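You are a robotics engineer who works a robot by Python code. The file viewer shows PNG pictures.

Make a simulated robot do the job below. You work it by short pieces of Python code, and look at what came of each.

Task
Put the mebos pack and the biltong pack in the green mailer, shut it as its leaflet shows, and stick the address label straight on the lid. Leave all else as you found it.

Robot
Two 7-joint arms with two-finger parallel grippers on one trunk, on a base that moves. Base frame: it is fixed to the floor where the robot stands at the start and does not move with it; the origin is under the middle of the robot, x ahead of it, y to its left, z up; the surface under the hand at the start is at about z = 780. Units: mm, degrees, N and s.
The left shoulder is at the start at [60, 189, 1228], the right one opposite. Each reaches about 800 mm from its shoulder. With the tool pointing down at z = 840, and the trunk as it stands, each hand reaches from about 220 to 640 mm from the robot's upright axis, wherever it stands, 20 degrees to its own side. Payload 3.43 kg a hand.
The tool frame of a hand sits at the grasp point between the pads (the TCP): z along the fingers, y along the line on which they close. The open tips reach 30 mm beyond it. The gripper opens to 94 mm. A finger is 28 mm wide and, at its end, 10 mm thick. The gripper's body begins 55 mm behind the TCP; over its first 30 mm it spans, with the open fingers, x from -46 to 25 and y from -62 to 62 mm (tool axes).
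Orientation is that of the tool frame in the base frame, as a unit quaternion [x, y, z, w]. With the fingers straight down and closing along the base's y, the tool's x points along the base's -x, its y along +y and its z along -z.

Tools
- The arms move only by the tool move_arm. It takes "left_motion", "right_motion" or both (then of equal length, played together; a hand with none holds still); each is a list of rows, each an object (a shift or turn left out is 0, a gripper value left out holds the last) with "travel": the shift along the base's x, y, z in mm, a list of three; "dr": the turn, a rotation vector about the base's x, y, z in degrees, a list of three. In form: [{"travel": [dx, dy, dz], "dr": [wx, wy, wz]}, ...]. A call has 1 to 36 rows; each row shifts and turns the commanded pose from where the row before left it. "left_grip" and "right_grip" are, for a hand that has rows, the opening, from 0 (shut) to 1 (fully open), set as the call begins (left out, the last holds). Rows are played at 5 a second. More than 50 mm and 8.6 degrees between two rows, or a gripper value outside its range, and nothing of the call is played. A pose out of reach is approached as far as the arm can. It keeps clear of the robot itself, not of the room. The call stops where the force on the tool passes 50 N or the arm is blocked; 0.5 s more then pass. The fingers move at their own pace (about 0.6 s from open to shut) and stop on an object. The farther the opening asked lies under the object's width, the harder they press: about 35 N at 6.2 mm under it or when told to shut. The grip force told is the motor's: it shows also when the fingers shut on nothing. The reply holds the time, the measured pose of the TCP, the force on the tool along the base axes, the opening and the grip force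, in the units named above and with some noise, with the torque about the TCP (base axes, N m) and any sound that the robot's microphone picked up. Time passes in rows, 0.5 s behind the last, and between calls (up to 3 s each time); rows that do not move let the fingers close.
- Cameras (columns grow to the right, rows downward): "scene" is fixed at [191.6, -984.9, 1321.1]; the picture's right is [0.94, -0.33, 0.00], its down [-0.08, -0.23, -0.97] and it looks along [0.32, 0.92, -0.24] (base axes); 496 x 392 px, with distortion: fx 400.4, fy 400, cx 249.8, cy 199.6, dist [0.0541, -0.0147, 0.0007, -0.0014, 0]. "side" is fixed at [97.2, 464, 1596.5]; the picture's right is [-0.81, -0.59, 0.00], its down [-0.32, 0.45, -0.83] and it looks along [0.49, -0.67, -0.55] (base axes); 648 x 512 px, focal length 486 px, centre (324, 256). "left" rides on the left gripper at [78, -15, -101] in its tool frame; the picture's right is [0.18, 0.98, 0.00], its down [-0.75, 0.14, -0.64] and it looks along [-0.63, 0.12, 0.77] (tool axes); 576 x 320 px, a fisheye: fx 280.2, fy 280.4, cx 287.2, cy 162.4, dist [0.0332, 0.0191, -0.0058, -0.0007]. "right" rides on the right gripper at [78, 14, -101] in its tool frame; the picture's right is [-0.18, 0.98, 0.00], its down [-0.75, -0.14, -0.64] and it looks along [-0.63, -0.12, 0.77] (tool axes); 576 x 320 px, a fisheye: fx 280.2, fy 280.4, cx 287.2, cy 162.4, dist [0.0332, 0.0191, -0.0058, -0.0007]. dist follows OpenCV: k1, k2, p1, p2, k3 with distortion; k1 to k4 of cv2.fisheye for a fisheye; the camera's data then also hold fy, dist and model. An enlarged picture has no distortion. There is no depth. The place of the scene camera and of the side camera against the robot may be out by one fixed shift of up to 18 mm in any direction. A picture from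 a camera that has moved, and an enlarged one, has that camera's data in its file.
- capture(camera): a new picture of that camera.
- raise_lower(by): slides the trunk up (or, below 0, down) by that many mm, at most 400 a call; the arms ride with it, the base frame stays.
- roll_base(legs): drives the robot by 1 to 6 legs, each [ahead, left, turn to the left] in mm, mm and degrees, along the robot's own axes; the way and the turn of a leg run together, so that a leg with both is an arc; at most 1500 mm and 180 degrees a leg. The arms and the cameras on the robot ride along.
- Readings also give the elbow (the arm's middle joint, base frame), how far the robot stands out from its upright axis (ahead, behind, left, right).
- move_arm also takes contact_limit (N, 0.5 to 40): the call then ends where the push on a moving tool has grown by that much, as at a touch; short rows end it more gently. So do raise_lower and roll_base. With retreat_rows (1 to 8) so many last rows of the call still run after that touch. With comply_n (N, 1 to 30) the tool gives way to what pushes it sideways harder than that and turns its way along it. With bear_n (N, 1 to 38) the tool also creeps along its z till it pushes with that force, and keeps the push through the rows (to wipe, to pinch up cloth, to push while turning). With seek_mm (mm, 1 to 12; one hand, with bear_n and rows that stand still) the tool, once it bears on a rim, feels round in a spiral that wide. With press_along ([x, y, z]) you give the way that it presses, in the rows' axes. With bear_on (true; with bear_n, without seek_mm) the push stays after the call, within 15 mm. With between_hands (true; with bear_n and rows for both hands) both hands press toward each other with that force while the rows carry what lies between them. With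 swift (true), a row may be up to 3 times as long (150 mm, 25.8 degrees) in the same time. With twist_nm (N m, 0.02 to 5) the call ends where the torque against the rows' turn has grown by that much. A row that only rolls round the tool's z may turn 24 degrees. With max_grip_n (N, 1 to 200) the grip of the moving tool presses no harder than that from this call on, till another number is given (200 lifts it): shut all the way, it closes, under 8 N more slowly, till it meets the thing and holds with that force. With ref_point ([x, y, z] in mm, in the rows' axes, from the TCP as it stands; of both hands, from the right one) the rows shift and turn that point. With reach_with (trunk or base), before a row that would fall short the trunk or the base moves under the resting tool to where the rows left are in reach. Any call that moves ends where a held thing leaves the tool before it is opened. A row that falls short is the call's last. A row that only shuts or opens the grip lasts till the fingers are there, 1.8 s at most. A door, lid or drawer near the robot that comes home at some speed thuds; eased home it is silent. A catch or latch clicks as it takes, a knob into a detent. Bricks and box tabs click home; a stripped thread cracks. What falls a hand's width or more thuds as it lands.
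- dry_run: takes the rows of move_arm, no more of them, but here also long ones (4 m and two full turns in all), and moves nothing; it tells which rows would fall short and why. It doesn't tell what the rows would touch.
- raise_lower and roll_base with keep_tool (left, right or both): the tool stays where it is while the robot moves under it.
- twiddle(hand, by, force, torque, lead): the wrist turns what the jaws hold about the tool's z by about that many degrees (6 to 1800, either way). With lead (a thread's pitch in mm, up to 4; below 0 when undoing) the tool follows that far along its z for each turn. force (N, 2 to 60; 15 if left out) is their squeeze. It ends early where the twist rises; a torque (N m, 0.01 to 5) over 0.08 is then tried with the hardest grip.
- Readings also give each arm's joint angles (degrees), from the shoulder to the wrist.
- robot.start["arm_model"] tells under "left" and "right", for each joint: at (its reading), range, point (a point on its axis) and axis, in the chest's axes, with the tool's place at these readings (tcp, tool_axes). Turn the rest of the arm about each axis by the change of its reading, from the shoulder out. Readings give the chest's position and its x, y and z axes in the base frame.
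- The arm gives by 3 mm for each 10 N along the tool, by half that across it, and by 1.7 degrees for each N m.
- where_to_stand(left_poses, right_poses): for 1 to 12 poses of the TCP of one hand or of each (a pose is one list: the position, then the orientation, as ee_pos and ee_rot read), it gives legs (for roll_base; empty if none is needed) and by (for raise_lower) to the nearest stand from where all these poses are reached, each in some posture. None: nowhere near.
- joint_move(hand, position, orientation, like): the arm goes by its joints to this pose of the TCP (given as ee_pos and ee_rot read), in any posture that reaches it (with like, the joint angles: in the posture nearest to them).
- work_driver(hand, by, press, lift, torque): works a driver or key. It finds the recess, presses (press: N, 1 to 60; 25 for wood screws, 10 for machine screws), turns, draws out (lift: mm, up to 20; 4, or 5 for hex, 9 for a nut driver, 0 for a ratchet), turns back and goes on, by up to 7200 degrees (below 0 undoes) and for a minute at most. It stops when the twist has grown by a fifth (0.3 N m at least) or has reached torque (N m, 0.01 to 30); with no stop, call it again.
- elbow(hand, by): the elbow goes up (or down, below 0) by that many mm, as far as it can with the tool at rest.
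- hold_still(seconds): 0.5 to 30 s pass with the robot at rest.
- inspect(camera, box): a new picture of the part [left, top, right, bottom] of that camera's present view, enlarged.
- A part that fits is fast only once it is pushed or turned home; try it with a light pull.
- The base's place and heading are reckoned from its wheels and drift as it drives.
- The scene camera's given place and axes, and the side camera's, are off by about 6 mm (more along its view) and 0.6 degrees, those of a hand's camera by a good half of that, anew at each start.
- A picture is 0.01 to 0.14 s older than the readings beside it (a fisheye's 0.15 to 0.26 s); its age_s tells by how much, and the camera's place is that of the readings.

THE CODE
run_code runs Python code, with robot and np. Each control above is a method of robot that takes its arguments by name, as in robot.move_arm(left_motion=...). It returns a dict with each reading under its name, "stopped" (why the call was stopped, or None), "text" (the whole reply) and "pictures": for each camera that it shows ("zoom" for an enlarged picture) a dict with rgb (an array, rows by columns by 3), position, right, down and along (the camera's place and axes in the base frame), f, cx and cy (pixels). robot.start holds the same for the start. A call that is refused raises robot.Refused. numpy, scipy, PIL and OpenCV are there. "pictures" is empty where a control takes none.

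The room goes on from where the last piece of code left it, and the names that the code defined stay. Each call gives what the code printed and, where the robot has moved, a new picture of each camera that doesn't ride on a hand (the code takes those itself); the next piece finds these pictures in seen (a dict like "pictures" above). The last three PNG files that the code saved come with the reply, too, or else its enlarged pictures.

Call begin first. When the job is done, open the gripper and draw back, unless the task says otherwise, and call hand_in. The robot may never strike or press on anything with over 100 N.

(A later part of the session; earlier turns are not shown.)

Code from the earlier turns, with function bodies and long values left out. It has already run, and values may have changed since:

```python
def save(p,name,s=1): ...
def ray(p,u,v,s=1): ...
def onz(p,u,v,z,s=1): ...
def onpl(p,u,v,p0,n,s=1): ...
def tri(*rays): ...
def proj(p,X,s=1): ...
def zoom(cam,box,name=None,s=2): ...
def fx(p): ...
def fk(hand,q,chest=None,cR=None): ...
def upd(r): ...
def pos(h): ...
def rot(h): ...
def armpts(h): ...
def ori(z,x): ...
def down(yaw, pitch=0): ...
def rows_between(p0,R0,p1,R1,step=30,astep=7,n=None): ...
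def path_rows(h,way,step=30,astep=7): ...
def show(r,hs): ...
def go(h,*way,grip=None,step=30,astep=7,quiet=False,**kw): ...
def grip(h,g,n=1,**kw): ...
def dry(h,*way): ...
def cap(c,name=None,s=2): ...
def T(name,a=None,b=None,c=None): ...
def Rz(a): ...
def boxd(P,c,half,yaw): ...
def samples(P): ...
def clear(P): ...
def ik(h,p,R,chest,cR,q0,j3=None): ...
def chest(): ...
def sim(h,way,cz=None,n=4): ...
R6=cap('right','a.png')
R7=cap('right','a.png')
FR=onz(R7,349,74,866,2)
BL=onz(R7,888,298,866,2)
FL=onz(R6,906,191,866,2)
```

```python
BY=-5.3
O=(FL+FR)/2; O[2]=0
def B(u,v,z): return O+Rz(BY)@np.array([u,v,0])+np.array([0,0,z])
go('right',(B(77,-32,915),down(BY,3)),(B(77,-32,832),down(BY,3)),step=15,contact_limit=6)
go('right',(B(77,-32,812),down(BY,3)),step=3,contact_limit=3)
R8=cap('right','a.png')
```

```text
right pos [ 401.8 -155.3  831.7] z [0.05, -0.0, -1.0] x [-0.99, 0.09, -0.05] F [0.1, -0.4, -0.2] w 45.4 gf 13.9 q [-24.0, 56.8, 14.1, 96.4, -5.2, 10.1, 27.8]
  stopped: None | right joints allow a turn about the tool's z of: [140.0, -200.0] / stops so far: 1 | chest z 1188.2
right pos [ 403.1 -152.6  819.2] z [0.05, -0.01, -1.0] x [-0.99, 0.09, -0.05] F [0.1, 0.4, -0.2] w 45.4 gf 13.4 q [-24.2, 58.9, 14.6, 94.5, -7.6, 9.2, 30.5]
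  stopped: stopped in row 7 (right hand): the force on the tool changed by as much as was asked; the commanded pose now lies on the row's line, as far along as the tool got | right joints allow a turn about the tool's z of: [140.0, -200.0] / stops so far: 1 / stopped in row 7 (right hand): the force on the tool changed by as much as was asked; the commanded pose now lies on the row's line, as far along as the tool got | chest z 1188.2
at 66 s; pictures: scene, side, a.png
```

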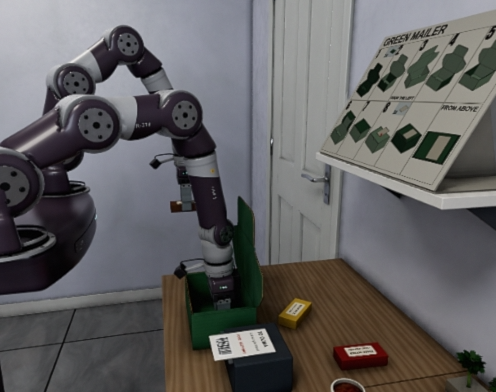

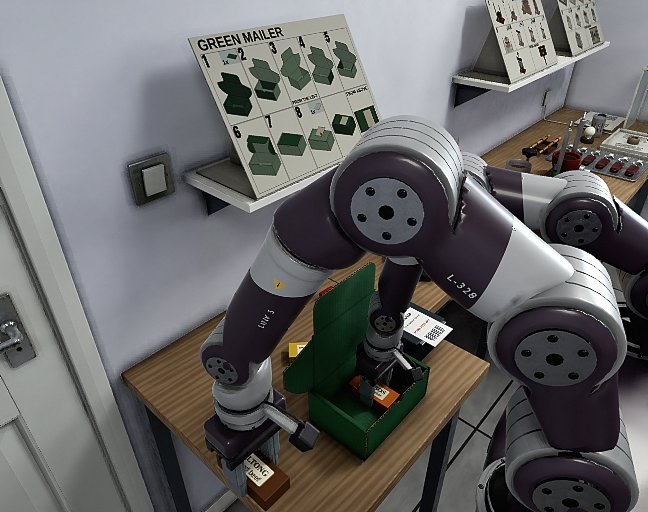

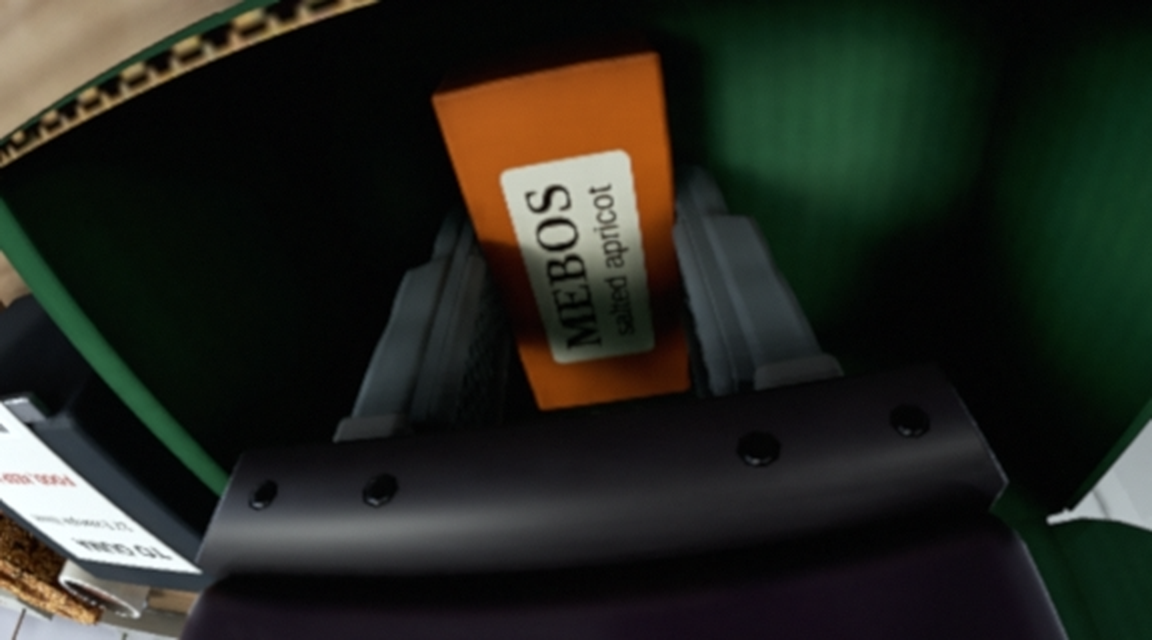

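```python
grip('right',0.62,n=3)
go('right',(B(72,-32,930),down(BY,0)),(B(20,-60,980),down(BY,0)),step=20)
R9=cap('right','a.png')
go('right',([330,-400,1000],down(BY,0)),quiet=True)
go('left',([340,100,980],down(BY)),(B(40,35,960),down(BY)),(B(75,34,915),down(BY)),step=25)
L4=cap('left','b.png')
```

```text
right pos [ 402.7 -152.5  819.5] z [0.05, -0.01, -1.0] x [-0.99, 0.09, -0.05] F [-0.1, -0.4, -0.2] w 58.5 gf 0.1 q [-24.3, 58.8, 14.6, 94.5, -7.9, 9.3, 30.8]
  stopped: None | right joints allow a turn about the tool's z of: [140.0, -200.0] / stops so far: 1 | chest z 1188.3
right pos [ 343.3 -177.6  979.4] z [0.01, 0.01, -1.0] x [-1.0, 0.1, -0.01] F [-0.3, 0.9, -1.0] w 58.5 gf 0.0 q [-22.7, 28.3, 12.7, 118.2, 0.5, 20.3, 21.3]
  stopped: None | right joints allow a turn about the tool's z of: [150.0, -190.0] / stops so far: 1 | chest z 1188.2
left pos [408.5 -86.2 915.6] z [-0.0, -0.0, -1.0] x [-1.0, 0.09, 0.0] F [-0.2, -0.2, -0.4] w 44.9 gf 12.4 q [-22.3, 36.7, 26.3, 93.7, 0.3, 23.1, 23.3]
  stopped: None | left joints allow a turn about the tool's z of: [190.0, -140.0] / stops so far: 1 | chest z 1187.9
at 75 s; pictures: scene, side, a.png, b.png
```

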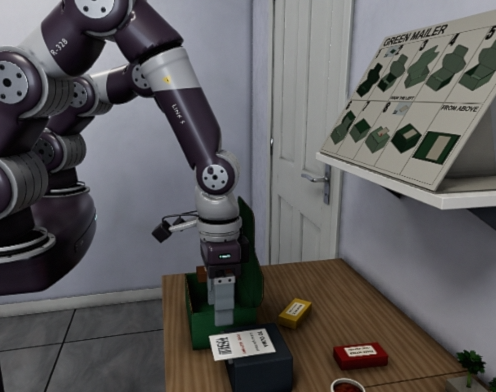

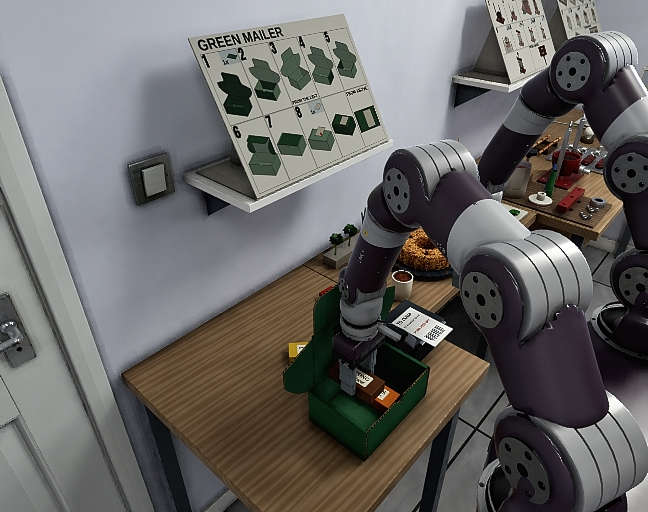

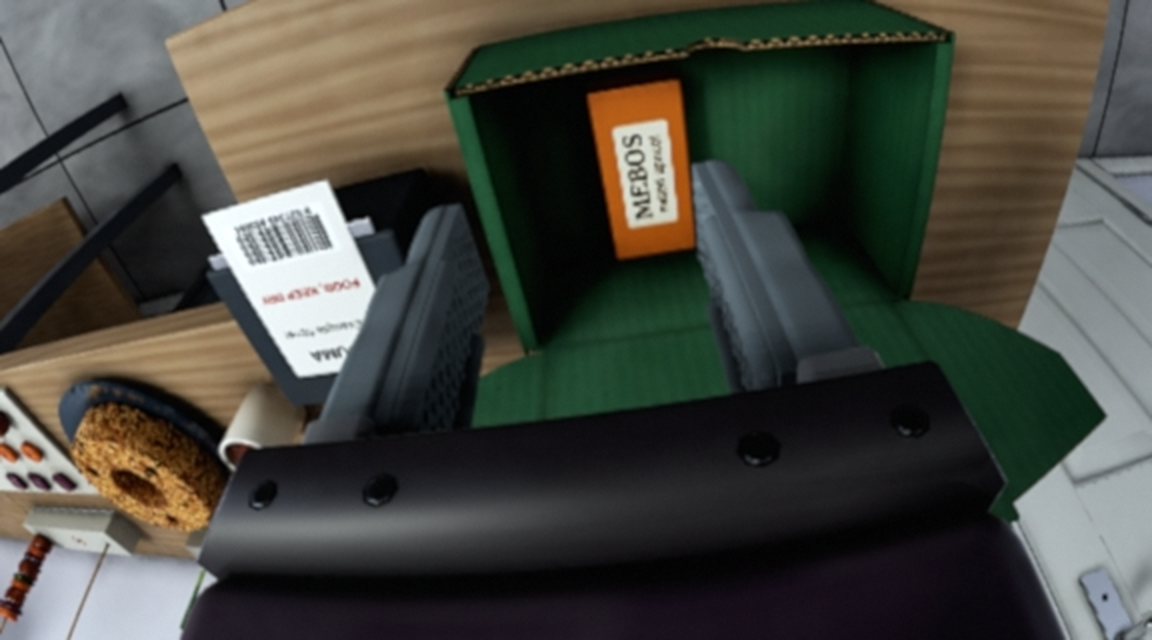

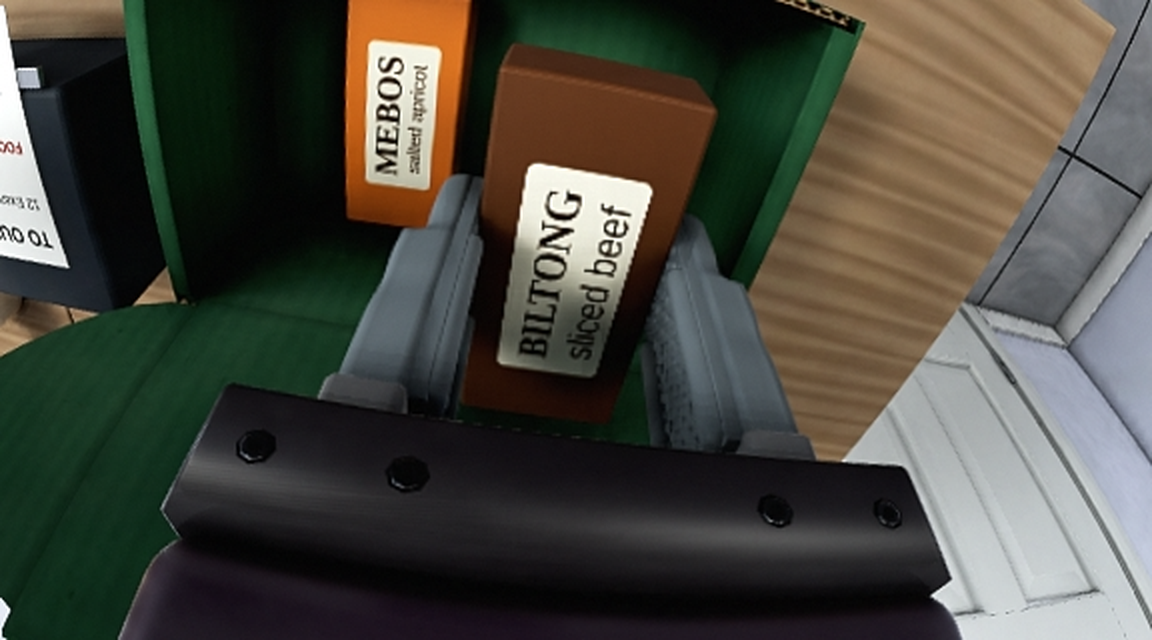

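```python
go('left',(B(75,34,833),down(BY)),step=15,contact_limit=6)
r=go('left',(B(75,34,814),down(BY)),step=3,contact_limit=3)
if pos('left')[2]<824:
    grip('left',0.57,n=3)
    go('left',(B(73,34,930),down(BY)),(B(10,30,990),down(BY)),step=20)
    grip('left',1,n=3)
L5=cap('left','a.png')
```

```text
left pos [406.9 -88.9 832.1] z [-0.0, -0.0, -1.0] x [-1.0, 0.09, -0.0] F [0.3, -0.2, -0.4] w 44.9 gf 12.3 q [-22.6, 49.6, 29.0, 85.4, 0.5, 15.8, 23.4]
  stopped: None | left joints allow a turn about the tool's z of: [190.0, -140.0] / stops so far: 1 | chest z 1187.9
left pos [407.1 -86.9 818.9] z [0.0, 0.01, -1.0] x [-1.0, 0.09, -0.0] F [0.1, 0.2, -0.7] w 44.9 gf 12.8 q [-22.7, 51.7, 29.1, 83.9, -1.5, 15.2, 25.4]
  stopped: stopped in row 7 (left hand): the force on the tool changed by as much as was asked; the commanded pose now lies on the row's line, as far along as the tool got | left joints allow a turn about the tool's z of: [190.0, -140.0] / stops so far: 1 / stopped in row 7 (left hand): the force on the tool changed by as much as was asked; the commanded pose now lies on the row's line, as far along as the tool got | chest z 1187.8
left pos [408.3 -86.3 820.3] z [0.0, 0.01, -1.0] x [-1.0, 0.1, 0.0] F [-1.0, 0.8, 0.0] w 53.7 gf 0.2 q [-22.6, 51.7, 29.1, 83.9, -1.6, 15.3, 24.9]
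  stopped: None | left joints allow a turn about the tool's z of: [190.0, -140.0] / stops so far: 1 | chest z 1187.9
left pos [342.  -85.4 991.9] z [0.0, 0.0, -1.0] x [-1.0, 0.09, -0.0] F [-0.2, -0.5, -0.6] w 53.7 gf 0.0 q [-27.8, 18.1, 27.2, 108.9, -0.4, 25.5, 29.3]
  stopped: None | left joints allow a turn about the tool's z of: [200.0, -140.0] / stops so far: 1 | chest z 1187.4
left pos [342.  -84.9 991.5] z [-0.0, -0.0, -1.0] x [-1.0, 0.09, -0.0] F [0.4, -0.6, -0.2] w 94.0 gf 0.1 q [-27.5, 18.2, 27.2, 109.0, 0.3, 25.5, 28.7]
  stopped: None | left joints allow a turn about the tool's z of: [200.0, -140.0] / stops so far: 1 | chest z 1187.5
at 86 s; pictures: scene, side, a.png
```

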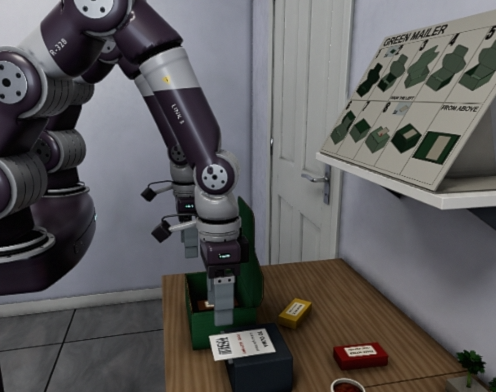

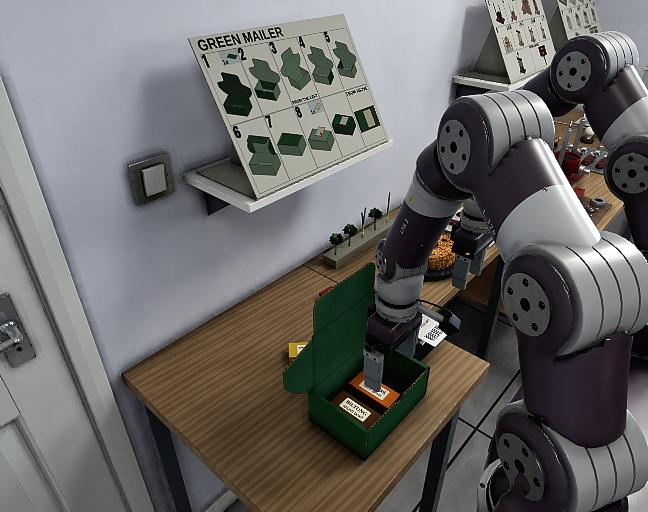

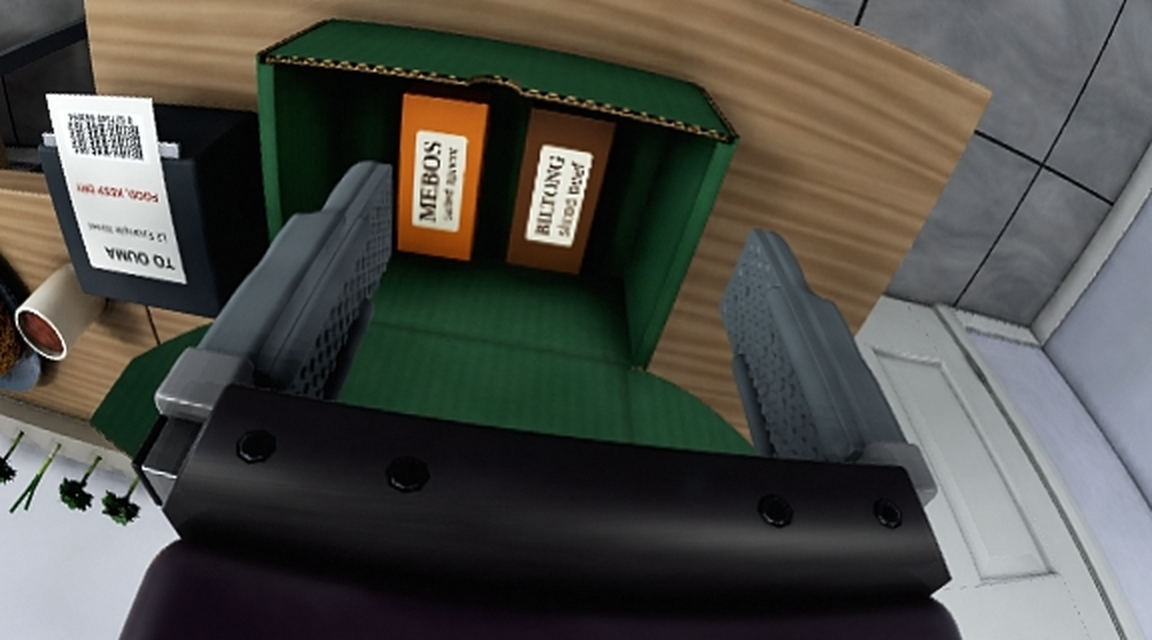

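```python
V1=zoom('left',[110,0,390,200],'a.png',2)
go('left',([300,-105,1090],down(BY,25)))
V2=cap('left','b.png',2)
go('left',([330,60,1060],down(-45,20)))
V3=cap('left','c.png',2)
```

```text
left pos [ 297.2 -104.5 1087.2] z [0.43, -0.04, -0.9] x [-0.9, 0.08, -0.43] F [-0.9, 1.2, -0.8] w 94.0 gf 0.1 q [-47.2, -12.5, 37.4, 120.4, -48.9, 25.1, 91.5]
  stopped: None | left joints allow a turn about the tool's z of: [270.0, -80.0] / stops so far: 1 | chest z 1191.5
left pos [ 317.5  -21.2 1074.5] z [0.35, -0.16, -0.92] x [-0.83, 0.4, -0.38] F [0.1, 0.9, 0.0] w 94.0 gf 0.1 q [-20.4, -1.4, 13.7, 144.2, -47.8, 1.3, 48.9]
  stopped: None | left hand out of reach, approached as far as the arm can: row 4 (row 4: joint 4 at its end (1 is at the shoulder); short by 27.0 mm and 6.0 degrees) / left joints allow a turn about the tool's z of: [240.0, -170.0] / stops so far: 1 | chest z 1191.5
at 90 s; pictures: scene, side, a.png, b.png, c.png
```

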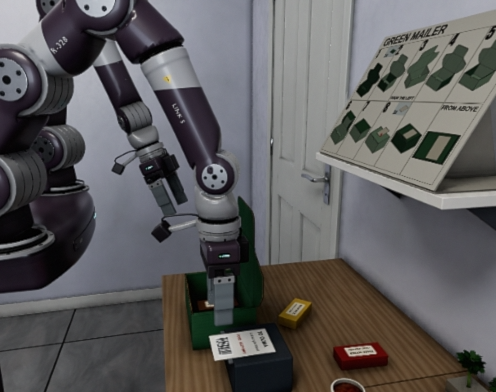

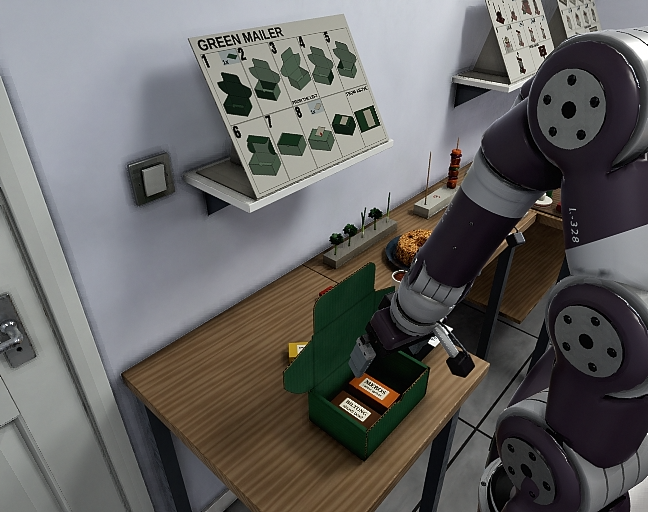

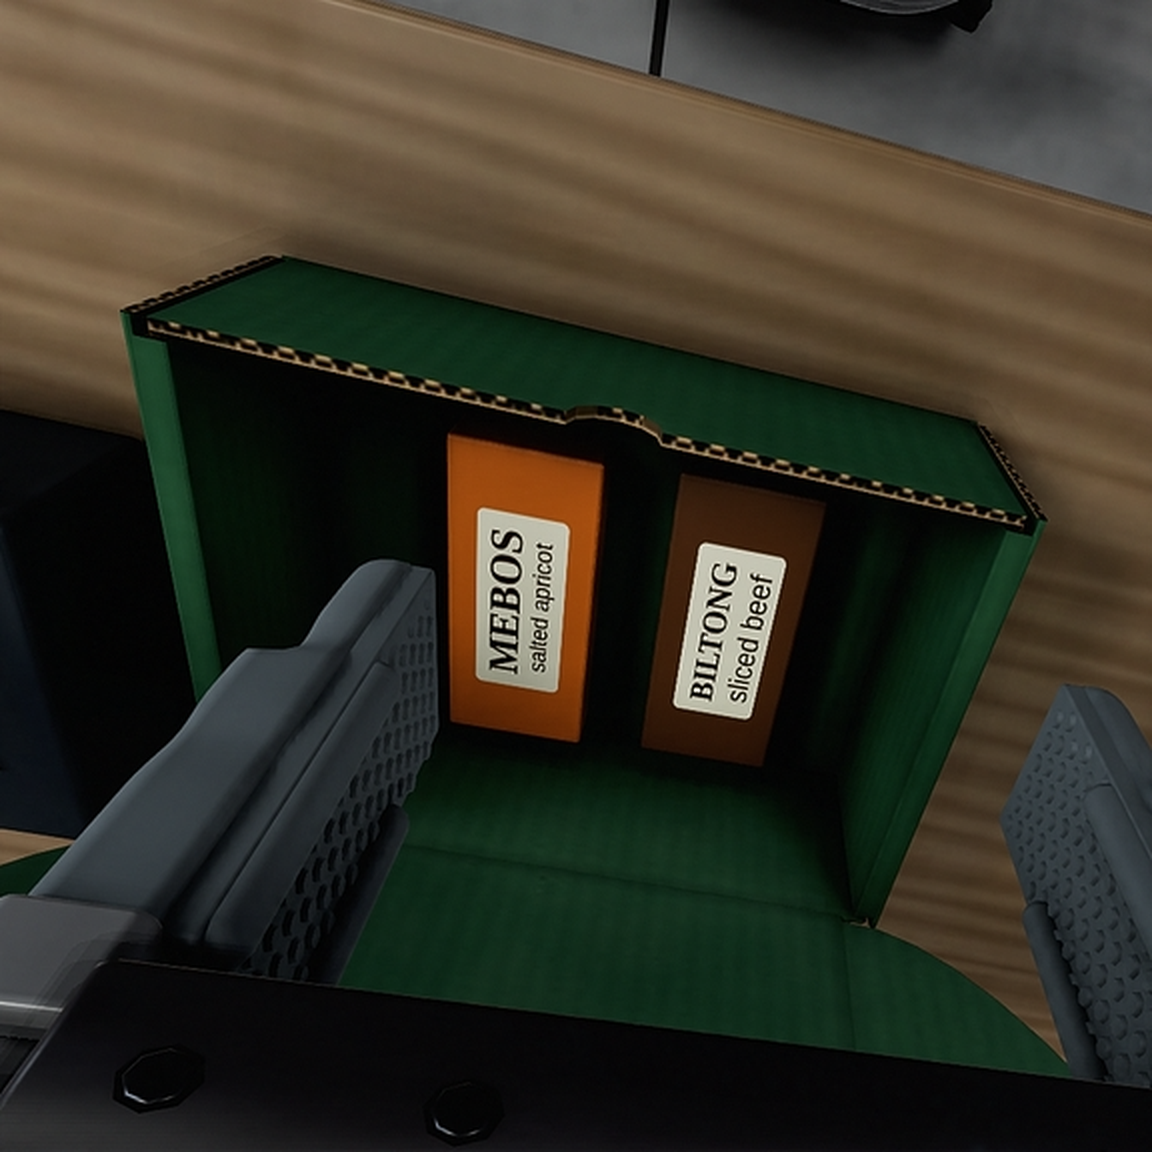

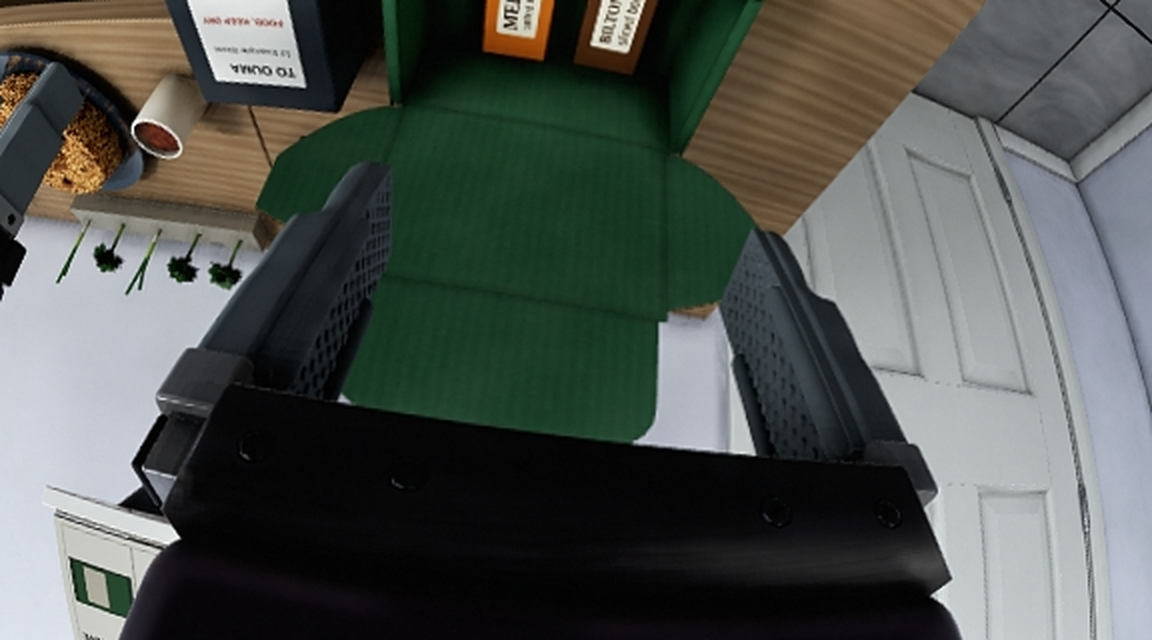

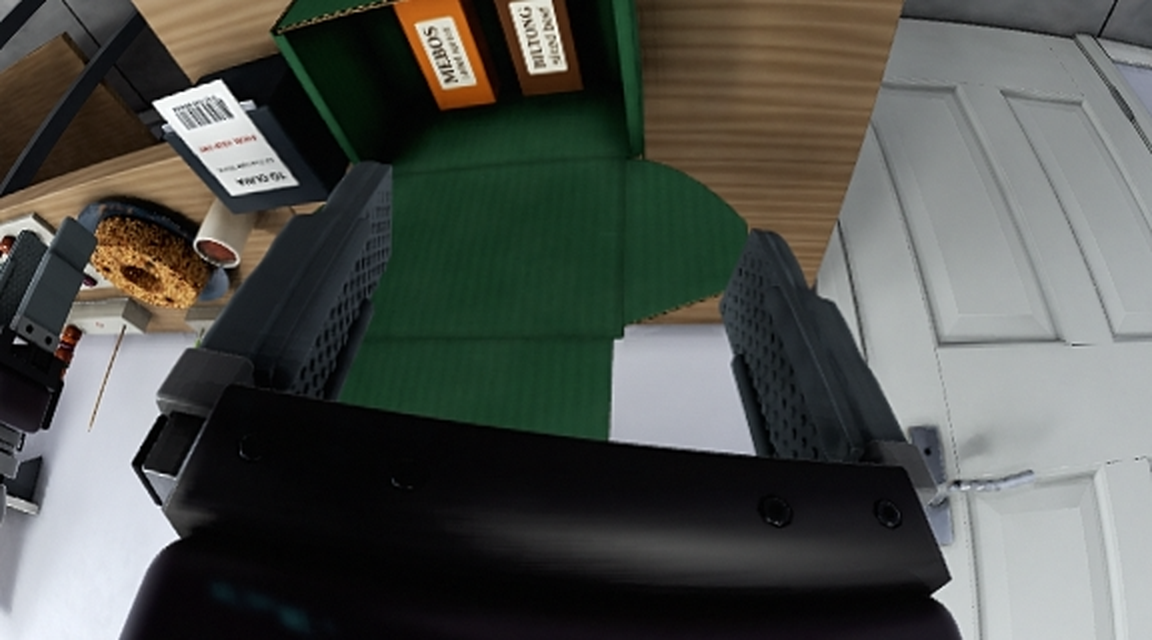

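```python
FRo=onz(V1,121,311,866,2); FLo=onz(V1,1048,519,866,2); BLo=onz(V1,874,927,866,2)
print(FRo,FLo,BLo,np.linalg.norm(FRo-FLo),np.linalg.norm(BLo-FLo))
print('bottoms',onz(V1,275,255,780,2),onz(V1,988,422,780,2))
print('FR tri',tri(ray(V1,121,311,2),ray(V3,271,33,2)), 'BL tri',tri(ray(V1,874,927,2),ray(V3,644,157,2),ray(V2,680,155,2)))
BY=np.degrees(np.arctan2(-(FLo-FRo)[0],(FLo-FRo)[1])); O=(FLo+FRo)/2; O[2]=0; print(BY,O)
def inB(X): return (np.array(X)-O)@Rz(BY)
for n,c in {'front wall inner R':(168,340),'front wall inner L':(1004,530),'front wall outer mid':(400,372),'front wall inner mid':(400,386),'hinge L':(845,917),'hinge mid':(550,870)}.items(): print(n,inB(onz(V1,*c,866,2)))
for n,a,b in [('lid top L',(667,321),(624,337)),('tuck root L',(659,322),(612,339)),('wing root top L',(668,311),(625,325)),('hinge L',(667,154),(625,158))]:
    X,e=tri(ray(V2,*a,2),ray(V3,*b,2)); print(n,inB(X),e)
nrm=Rz(BY)[:,0]
for u in (140,):
  p0=B(u,0,0)
  for n,c in [('wingR tip',(257,206)),('wingR knee',(277,155)),('wingR curve',(330,121)),('wingR start',(392,106)),('hinge R',(403,105)),('hinge L',(667,154)),('lid top L',(667,321)),('tuck crease mid',(520,296)),('tuck L',(656,410)),('wingL c',(720,187)),('wingL knee',(755,227))]:
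    print(n,inB(onpl(V2,*c,p0,nrm,2)))
```

```text
[ 315.4 -223.7  866. ] [339.4 -14.6 866. ] [480.2 -31.8 866. ] 210.46213136235073 141.86615389932902
bottoms [ 316.5 -225.5  780. ] [340.4 -12.6 780. ]
FR tri (array([ 317.5, -226.9,  859.8]), [0.7, 0.7]) BL tri (array([480.2, -31. , 863.6]), [1.8, 0.3, 1.6])
-6.546479195745615 [ 327.4 -119.1    0. ]
front wall inner R [  3.7 -96.5 866. ]
front wall inner L [  4.8  95.8 866. ]
front wall outer mid [ -0.3 -47.5 866. ]
front wall inner mid [  2.6 -47.6 866. ]
hinge L [139.4  93.3 866. ]
hinge mid [139.4  -4.7 866. ]
lid top L [ 137.4   93.5 1000.3] [0.5, 0.5]
tuck root L [ 134.1   87.5 1003.3] [0.3, 0.3]
wing root top L [136.9  94.  993.6] [0.2, 0.2]
hinge L [132.6  92.7 872.4] [0.1, 0.1]
wingR tip [ 140.  -166.3  962.4]
wingR knee [ 140.  -168.1  920.7]
wingR curve [ 140.  -141.6  885.8]
wingR start [ 140.  -102.5  864.6]
hinge R [140.  -95.1 862.3]
hinge L [140.   95.3 865.1]
lid top L [140.   94.5 998.5]
tuck crease mid [140.    6.3 997.4]
tuck L [ 140.    88.8 1054.3]
wingL c [140.  135.2 885.3]
wingL knee [140.  160.2 914.4]
at 90 s; pictures: none, as the robot has not moved
```

```python
U,V,Zu=Rz(BY)[:,0],Rz(BY)[:,1],np.array([0,0,1.])
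UC,ZC=140.5,998.5
def tuck_pose(th,al=65,r=52,vt=70,back=0,uc=None,zc=None):
    t=np.radians(th);a=np.radians(al)
    d=-np.sin(t)*U+np.cos(t)*Zu
    z=-(np.cos(a)*d+np.sin(a)*V)
    tip=B(UC if uc is None else uc,vt,ZC if zc is None else zc)+r*d
    return tip-z*(30+back),ori(z,d)
def wing_pose(s,th,tilt=0,r=50,zt=938,back=0,uc=None,vc=93.0):
    t=np.radians(th);a=np.radians(tilt)
    d=s*np.cos(t)*V-np.sin(t)*U
    z=-(np.cos(a)*d+np.sin(a)*Zu)
    tip=B(UC if uc is None else uc,s*vc,zt)+r*d
    return tip-z*(30+back),ori(z,Zu)
def iks(h,p,R,ch,cR,neg=True):
    best=[]
    for j5 in(-120,-40,40,120):
        for j7 in(-100,0,100):
            q,e=ik(h,p,R,ch,cR,np.array([0,40,20,80,j5,-60 if neg else 30,j7]),20)
            if e<1 and not any(np.abs(q-b).max()<10 for b in best): best.append(q)
    return best
def chain(h,poses,ch,cR,q):
    for p,R in poses:
        q,e=ik(h,p,R,ch,cR,q,20); print('   ',q,round(e))
ch,cR=chest()
for dv in (0,100):
    c=ch+dv*V
    print('dv',dv)
    for q in iks('left',*tuck_pose(0),c,cR):
        print(' tuck'); chain('left',[tuck_pose(t) for t in (0,35,70,105,140)],c,cR,q)
    for q in iks('left',*wing_pose(1,0),c,cR):
        print(' wing'); chain('left',[wing_pose(1,t) for t in (0,35,70,105,140)],c,cR,q)
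```

```text
dv 0
 tuck
    [  12.1   41.5   20.    85.1 -113.9  -75.7 -146.2] 0
    [  14.6    0.4   93.    44.  -106.6  -75.3 -170. ] 12
    [  14.3   27.6   93.     4.  -112.1  -89.7 -170. ] 116
    [   9.6   24.4   93.     4.  -118.8  -79.3 -170. ] 210
    [ -30.3   -5.8   93.    79.7 -162.    53.  -145. ] 230
 wing
    [  23.5   80.1   20.    50.7 -110.9 -101.3 -152.9] 0
    [  27.1   40.2   82.5   47.2  -82.3  -88.6 -170. ] 0
    [ -11.8   32.3   93.    70.    -1.8 -105.8 -170. ] 38
    [ -48.1   72.3   20.   111.7   65.  -100.7 -158.3] 0
    [ -52.8   87.1  -12.3  105.4   95.2  -89.7 -170. ] 41
dv 100
 tuck
    [  -1.1   40.3   20.    88.  -103.   -68.4 -145.6] 0
    [  -1.4   -2.5   93.    48.8  -95.   -64.3 -170. ] 12
    [  -5.7   -4.5   93.    44.  -108.   -56.9 -170. ] 111
    [ -23.9  -16.    93.    56.4 -126.5  -19.  -170. ] 195
    [ -39.7    4.4   93.    65.6 -162.    53.  -143.6] 199
 wing
    [  11.5   76.3   20.    62.5 -100.8  -94.1 -159.2] 0
    [   8.1   34.3   93.    43.1  -64.5  -85.8 -170. ] 6
    [ -35.    56.3   50.8   97.8   18.6 -113.  -170. ] 10
    [ -60.5   86.5  -11.9  115.1   75.2  -92.5 -170. ] 2
    [ -61.    87.7  -12.3   95.7   96.8  -89.2 -170. ] 79
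at 90 s; pictures: none, as the robot has not moved
```

```python
def tuck_pose(th,al=65,r=52,vt=70,back=0,uc=None,zc=None):
    t=np.radians(th);a=np.radians(al)
    d=-np.sin(t)*U+np.cos(t)*Zu
    z=-(np.cos(a)*d+np.sin(a)*V)
    tip=B(UC if uc is None else uc,vt,ZC if zc is None else zc)+r*d
    return tip-z*(30+back),ori(z,-d)
def wing_pose(s,th,tilt=45,r=50,zt=938,back=0,uc=None,vc=93.0):
    t=np.radians(th);a=np.radians(tilt)
    d=s*np.cos(t)*V-np.sin(t)*U
    z=-(np.cos(a)*d+np.sin(a)*Zu)
    tip=B(UC if uc is None else uc,s*vc,zt)+r*d
    return tip-z*(30+back),ori(z,np.sin(a)*d-np.cos(a)*Zu)
for dv,dz in ((0,0),(0,80),(100,0)):
    c=ch+dv*V+dz*Zu
    print('dv',dv,dz)
    for q in iks('left',*tuck_pose(0),c,cR):
        print(' tuck'); chain('left',[tuck_pose(t) for t in (0,35,70,105,140)],c,cR,q)
    for tl in (20,50):
      for q in iks('left',*wing_pose(1,0,tl),c,cR):
        print(' wing',tl); chain('left',[wing_pose(1,t,tl) for t in (0,35,70,105,140)],c,cR,q)
```

```text
dv 0 0
 tuck
    [  12.1   41.5   20.    85.1 -113.9  -75.7   33.8] 0
    [ 15.   37.5  20.  107.  -95.8 -70.6 -21.2] 0
    [ 17.8  48.7  20.  114.  -83.9 -81.9 -74.4] 0
    [  18.1   66.2   20.   102.8  -85.   -97.1 -112.7] 0
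    [  15.5   81.    20.    78.2  -88.7 -108.9 -136.3] 0
 wing 20
    [  21.9   64.6   20.    67.2 -118.5  -82.3   26.3] 0
    [ 24.4  54.9  20.  110.5 -77.6 -71.1  -5.7] 0
    [  -1.6   60.9   20.   134.   -17.9 -103.2  -10.8] 0
    [-45.1  56.1  20.  123.4  55.5 -80.5  17. ] 0
    [-50.2  58.5  20.   87.4 104.7 -73.  -14.5] 0
 wing 50
    [  13.5   46.4   20.    83.  -129.8  -54.4   37.5] 0
    [ 12.   36.1  20.  114.9 -77.9 -37.3  13.7] 0
    [ -6.8  33.6  20.  132.5 -11.9 -45.9  -1.9] 0
    [-32.5  34.2  20.  124.7  48.4 -39.3  -1.3] 0
    [-40.1  41.2  20.   97.5 113.4 -44.4 -31.3] 0
 wing 50
    [  13.5   54.8    2.8   94.    51.4   53.  -144.6] 0
    [  12.    36.2   20.   114.9  102.1   37.3 -166.3] 0
    [  -6.8  -12.    83.1   91.6  158.1   23.4 -170. ] 0
    [-32.5  33.4  21.5 123.8  48.6 -39.1  -1.6] 0
    [-40.1  41.2  20.   97.5 113.4 -44.4 -31.3] 0
dv 0 80
 tuck
    [  12.1   53.6   20.    80.5 -112.   -72.8   26.6] 0
    [ 15.1  51.9  20.  100.9 -92.9 -69.9 -30. ] 0
    [ 17.8  64.1  20.  103.7 -83.2 -82.5 -79.6] 0
    [  18.1   81.1   20.    87.9  -85.   -97.1 -112.7] 0
    [  15.5   97.3   20.    56.8  -87.  -108.7 -131. ] 0
 wing 20
    [  21.9   79.2   20.    53.2 -118.4  -82.    25.7] 0
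    [ 24.4  70.1  20.   98.7 -76.5 -71.8  -9.1] 0
    [  -1.6   76.6   20.   120.   -18.1 -104.8  -11.3] 0
    [-45.1  71.9  20.  110.7  55.1 -82.2  19.6] 0
    [-50.2  72.9  20.   75.5 103.9 -72.4 -12.1] 0
 wing 50
    [  13.5   59.    20.    76.6 -126.   -50.6   31.3] 0
    [ 12.   51.5  20.  108.4 -67.4 -39.9   0.2] 0
    [ -6.8  51.7  20.  124.9 -10.2 -56.3  -4.5] 0
    [-32.5  51.   20.  117.7  40.9 -46.2   8.8] 0
    [-40.1  54.7  20.   91.2 106.  -42.  -21.3] 0
 wing 50
    [  13.5   59.    20.    76.6   54.    50.6 -148.7] 0
    [  12.    36.3   47.5   89.6  105.    37.8 -170. ] 0
    [  -5.2    2.9   93.    73.3  156.4   29.2 -170. ] 7
    [ -15.1    0.9   93.    63.6  162.     4.7 -136.9] 68
    [-40.1  54.7  20.1  91.2 106.1 -42.  -21.3] 0
dv 100 0
 tuck
    [  -1.1   40.3   20.    88.  -103.   -68.4   34.4] 0
    [ -1.3  36.6  20.  110.  -79.1 -66.6 -23.7] 0
    [ -1.5  48.5  20.  117.2 -64.3 -84.1 -76.9] 0
    [  -1.6   66.4   20.   105.8  -66.1 -101.4 -114.8] 0
    [  -1.3   80.7   20.    81.2  -72.7 -109.4 -139.1] 0
 wing 20
    [   9.6   61.7   20.    76.3 -106.6  -75.1   22.5] 0
    [  5.   55.   20.  115.9 -57.3 -75.7  -9.8] 0
    [-31.   58.1  20.  129.3  10.3 -97.    5. ] 0
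    [-58.   55.1  20.  107.4  72.  -70.7   2.6] 0
    [-57.9  66.6  20.   61.7 115.3 -82.  -30.4] 0
 wing 50
    [   0.4   45.    20.    86.8 -119.8  -47.8   39.7] 0
    [ -6.   35.8  20.  116.2 -57.4 -35.2  10.5] 0
    [-28.2  34.1  20.  126.    8.1 -40.    0. ] 0
    [-46.8  37.4  20.  109.8  77.2 -35.5 -19.5] 0
    [-49.6  48.8  20.   76.7 129.4 -55.1 -42.9] 0
 wing 50
    [   0.4   45.    20.    86.8   60.2   47.8 -140.3] 0
    [  -6.    35.9   20.   116.2  122.6   35.2 -169.5] 0
    [ -23.4  -15.7   93.    74.3  162.    10.1 -159.8] 17
    [-46.8  36.4  21.8 108.7  77.6 -35.4 -20.1] 0
    [-49.6  48.8  20.   76.7 129.4 -55.1 -42.9] 0
at 90 s; pictures: none, as the robot has not moved
```

```python
go('left',([380,60,1090],down(-30,10)),(B(80,270,1120),down(-50,20)),step=30)
p,R=tuck_pose(0,back=45)
pw=B(100,250,1120)
ch,cR=chest()
q,e=ik('left',pw,R,ch,cR,np.array([20,40,20,85,-110,-75,33.]),20); print(q,e)
r=upd(robot.joint_move(hand='left',position=list(map(float,pw)),orientation=list(map(float,R.as_quat())),like=list(map(float,q)))); show(r,['left'])
go('left',(p,R),step=25,grip=0.45)
W1=cap('left','a.png')
```

```text
left pos [ 438.1  141.1 1119.9] z [0.22, -0.27, -0.94] x [-0.6, 0.72, -0.34] F [-0.5, 0.2, 0.3] w 94.0 gf 0.0 q [22.0, 10.5, 11.8, 111.3, 28.2, 41.6, -86.1]
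  stopped: None | left joints allow a turn about the tool's z of: [90.0, -260.0] / stops so far: 1 | chest z 1184.3
[  32.    35.9   20.    79.  -129.8  -92.4   36.8] 2.6739520576432845e-12
left pos [ 454.8  117.1 1120.3] z [-0.1, -0.9, -0.43] x [0.05, 0.42, -0.9] F [0.3, -0.4, 0.1] w 94.0 gf 0.0 q [32.3, 38.0, 13.8, 84.2, -130.0, -91.6, 35.8]
  stopped: None | stops so far: 1 | chest z 1182.3
left pos [ 483.4    2.3 1082.3] z [-0.11, -0.9, -0.42] x [0.05, 0.42, -0.91] F [-0.8, 0.5, 0.9] w 62.1 gf 0.0 q [17.1, 40.1, 17.1, 84.5, -118.8, -80.7, 36.7]
  stopped: None | left joints allow a turn about the tool's z of: [220.0, -130.0] / stops so far: 1 | chest z 1182.0
at 98 s; pictures: scene, side, a.png
```

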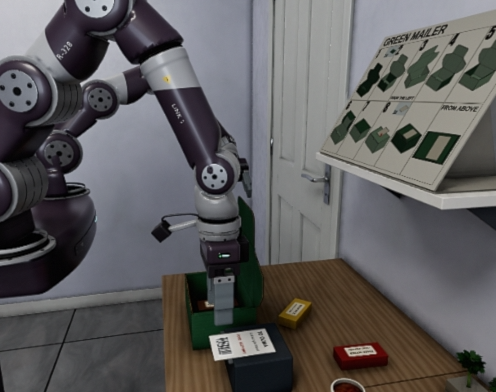

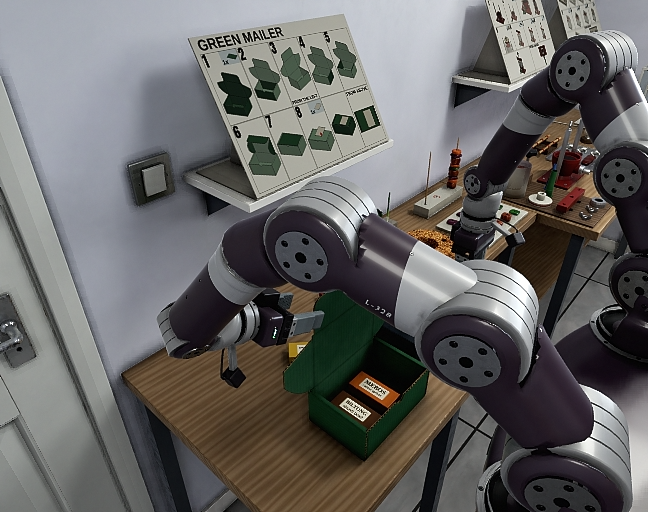

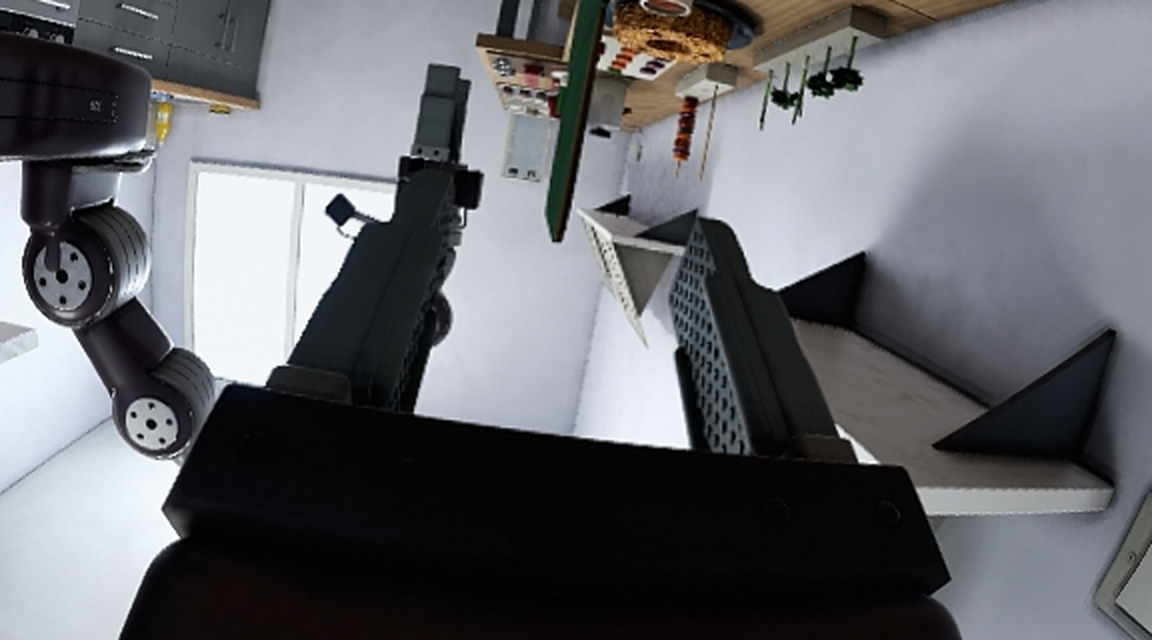

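```python
for c in [(564,200),(582,100),(597,10)]: print(inB(onpl(W1,*c,B(0,88.5,0),V,2)))
pv,Rv=B(95,-300,1030),down(BY+90,25)
dry('right',(pv,Rv))
go('right',(B(60,-320,1020),down(BY+45,10)),(pv,Rv),grip=1)
print(clear(armpts('right')))
W2=cap('right','a.png')
```

```text
[ 138.9   88.5 1060.3]
[ 139.    88.5 1028.7]
[138.7  88.5 999.5]
every row is in reach
right pos [ 387.6 -427.6 1028.9] z [0.04, 0.42, -0.91] x [-0.1, -0.9, -0.42] F [-0.6, 0.1, -0.9] w 94.0 gf 0.1 q [27.8, 39.5, 0.9, 100.1, 27.2, 55.0, -136.8]
  stopped: None | right joints allow a turn about the tool's z of: [300.0, -30.0] / stops so far: 1 | chest z 1182.0
{'shelf': 202, 'lid': 239, 'wings': 210, 'printer': 266}
at 102 s; pictures: scene, side, a.png
```

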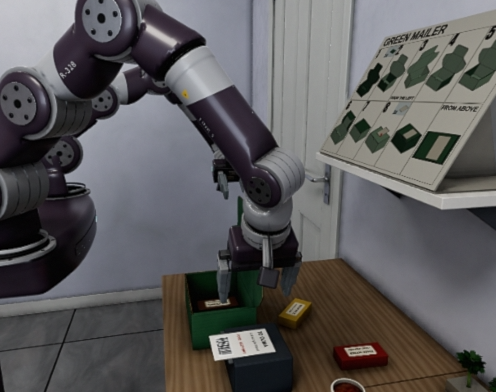

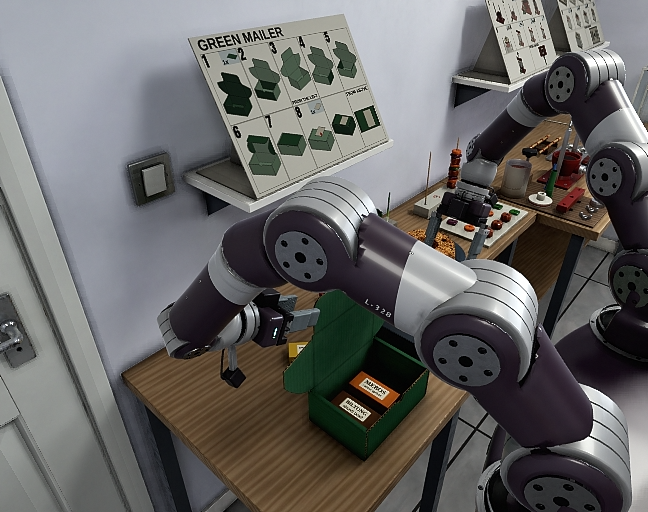

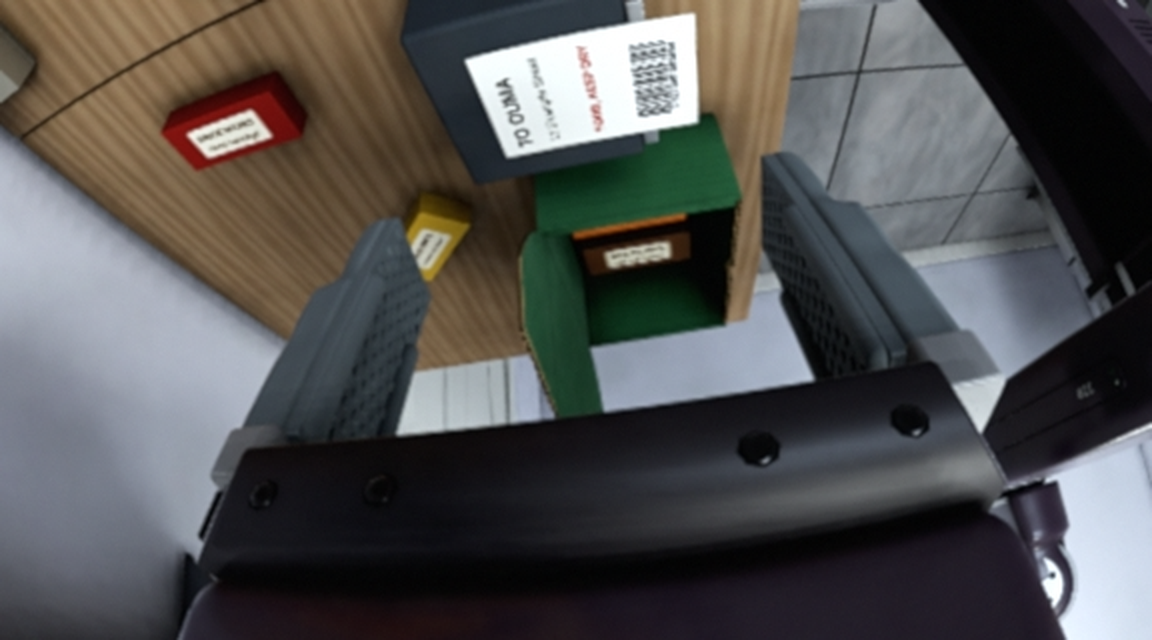

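```python
UC=139.5
Rv=wing_pose(-1,0,45)[1]
pw=B(90,-300,1060)
ch,cR=chest()
print(iks('right',pw,Rv,ch,cR))
q=[q for q in iks('right',pw,Rv,ch,cR) if q[5]<0][0]
go('right',(B(70,-340,1080),down(BY+60,5)),quiet=True)
r=upd(robot.joint_move(hand='right',position=list(map(float,pw)),orientation=list(map(float,Rv.as_quat())),like=list(map(float,q)))); show(r,['right'])
go('right',(B(100,-270,985),Rv))
go('left',tuck_pose(0),step=10,contact_limit=4)
W2=cap('right','a.png'); W1=cap('left','b.png')
```

```text
[array([  34.6,   35.4,   20. ,   80. , -143.2,  -77.1,   36.4])]
right pos [ 383. -427. 1058.] z [0.08, 0.7, -0.71] x [-0.09, -0.7, -0.71] F [0.2, 0.0, -0.4] w 94.0 gf 0.1 q [34.7, 46.7, -6.9, 96.9, -143.0, -76.1, 35.7]
  stopped: None | stops so far: 1 | chest z 1170.7
right pos [ 397.3 -398.4  985. ] z [0.07, 0.71, -0.7] x [-0.08, -0.7, -0.71] F [-0.4, -0.3, -0.6] w 94.0 gf 0.0 q [30.6, 54.2, -2.3, 95.7, -138.4, -66.3, 30.2]
  stopped: None | right joints allow a turn about the tool's z of: [140.0, -200.0] / stops so far: 1 | chest z 1178.1
left pos [ 475.8  -39.2 1063.6] z [-0.11, -0.9, -0.42] x [0.04, 0.42, -0.91] F [-0.9, 0.4, -0.1] w 42.1 gf 0.1 q [12.3, 39.3, 19.2, 87.5, -114.2, -76.3, 34.6]
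  stopped: None | left joints allow a turn about the tool's z of: [210.0, -140.0] / stops so far: 1 | chest z 1178.1
at 111 s; pictures: scene, side, a.png, b.png
```

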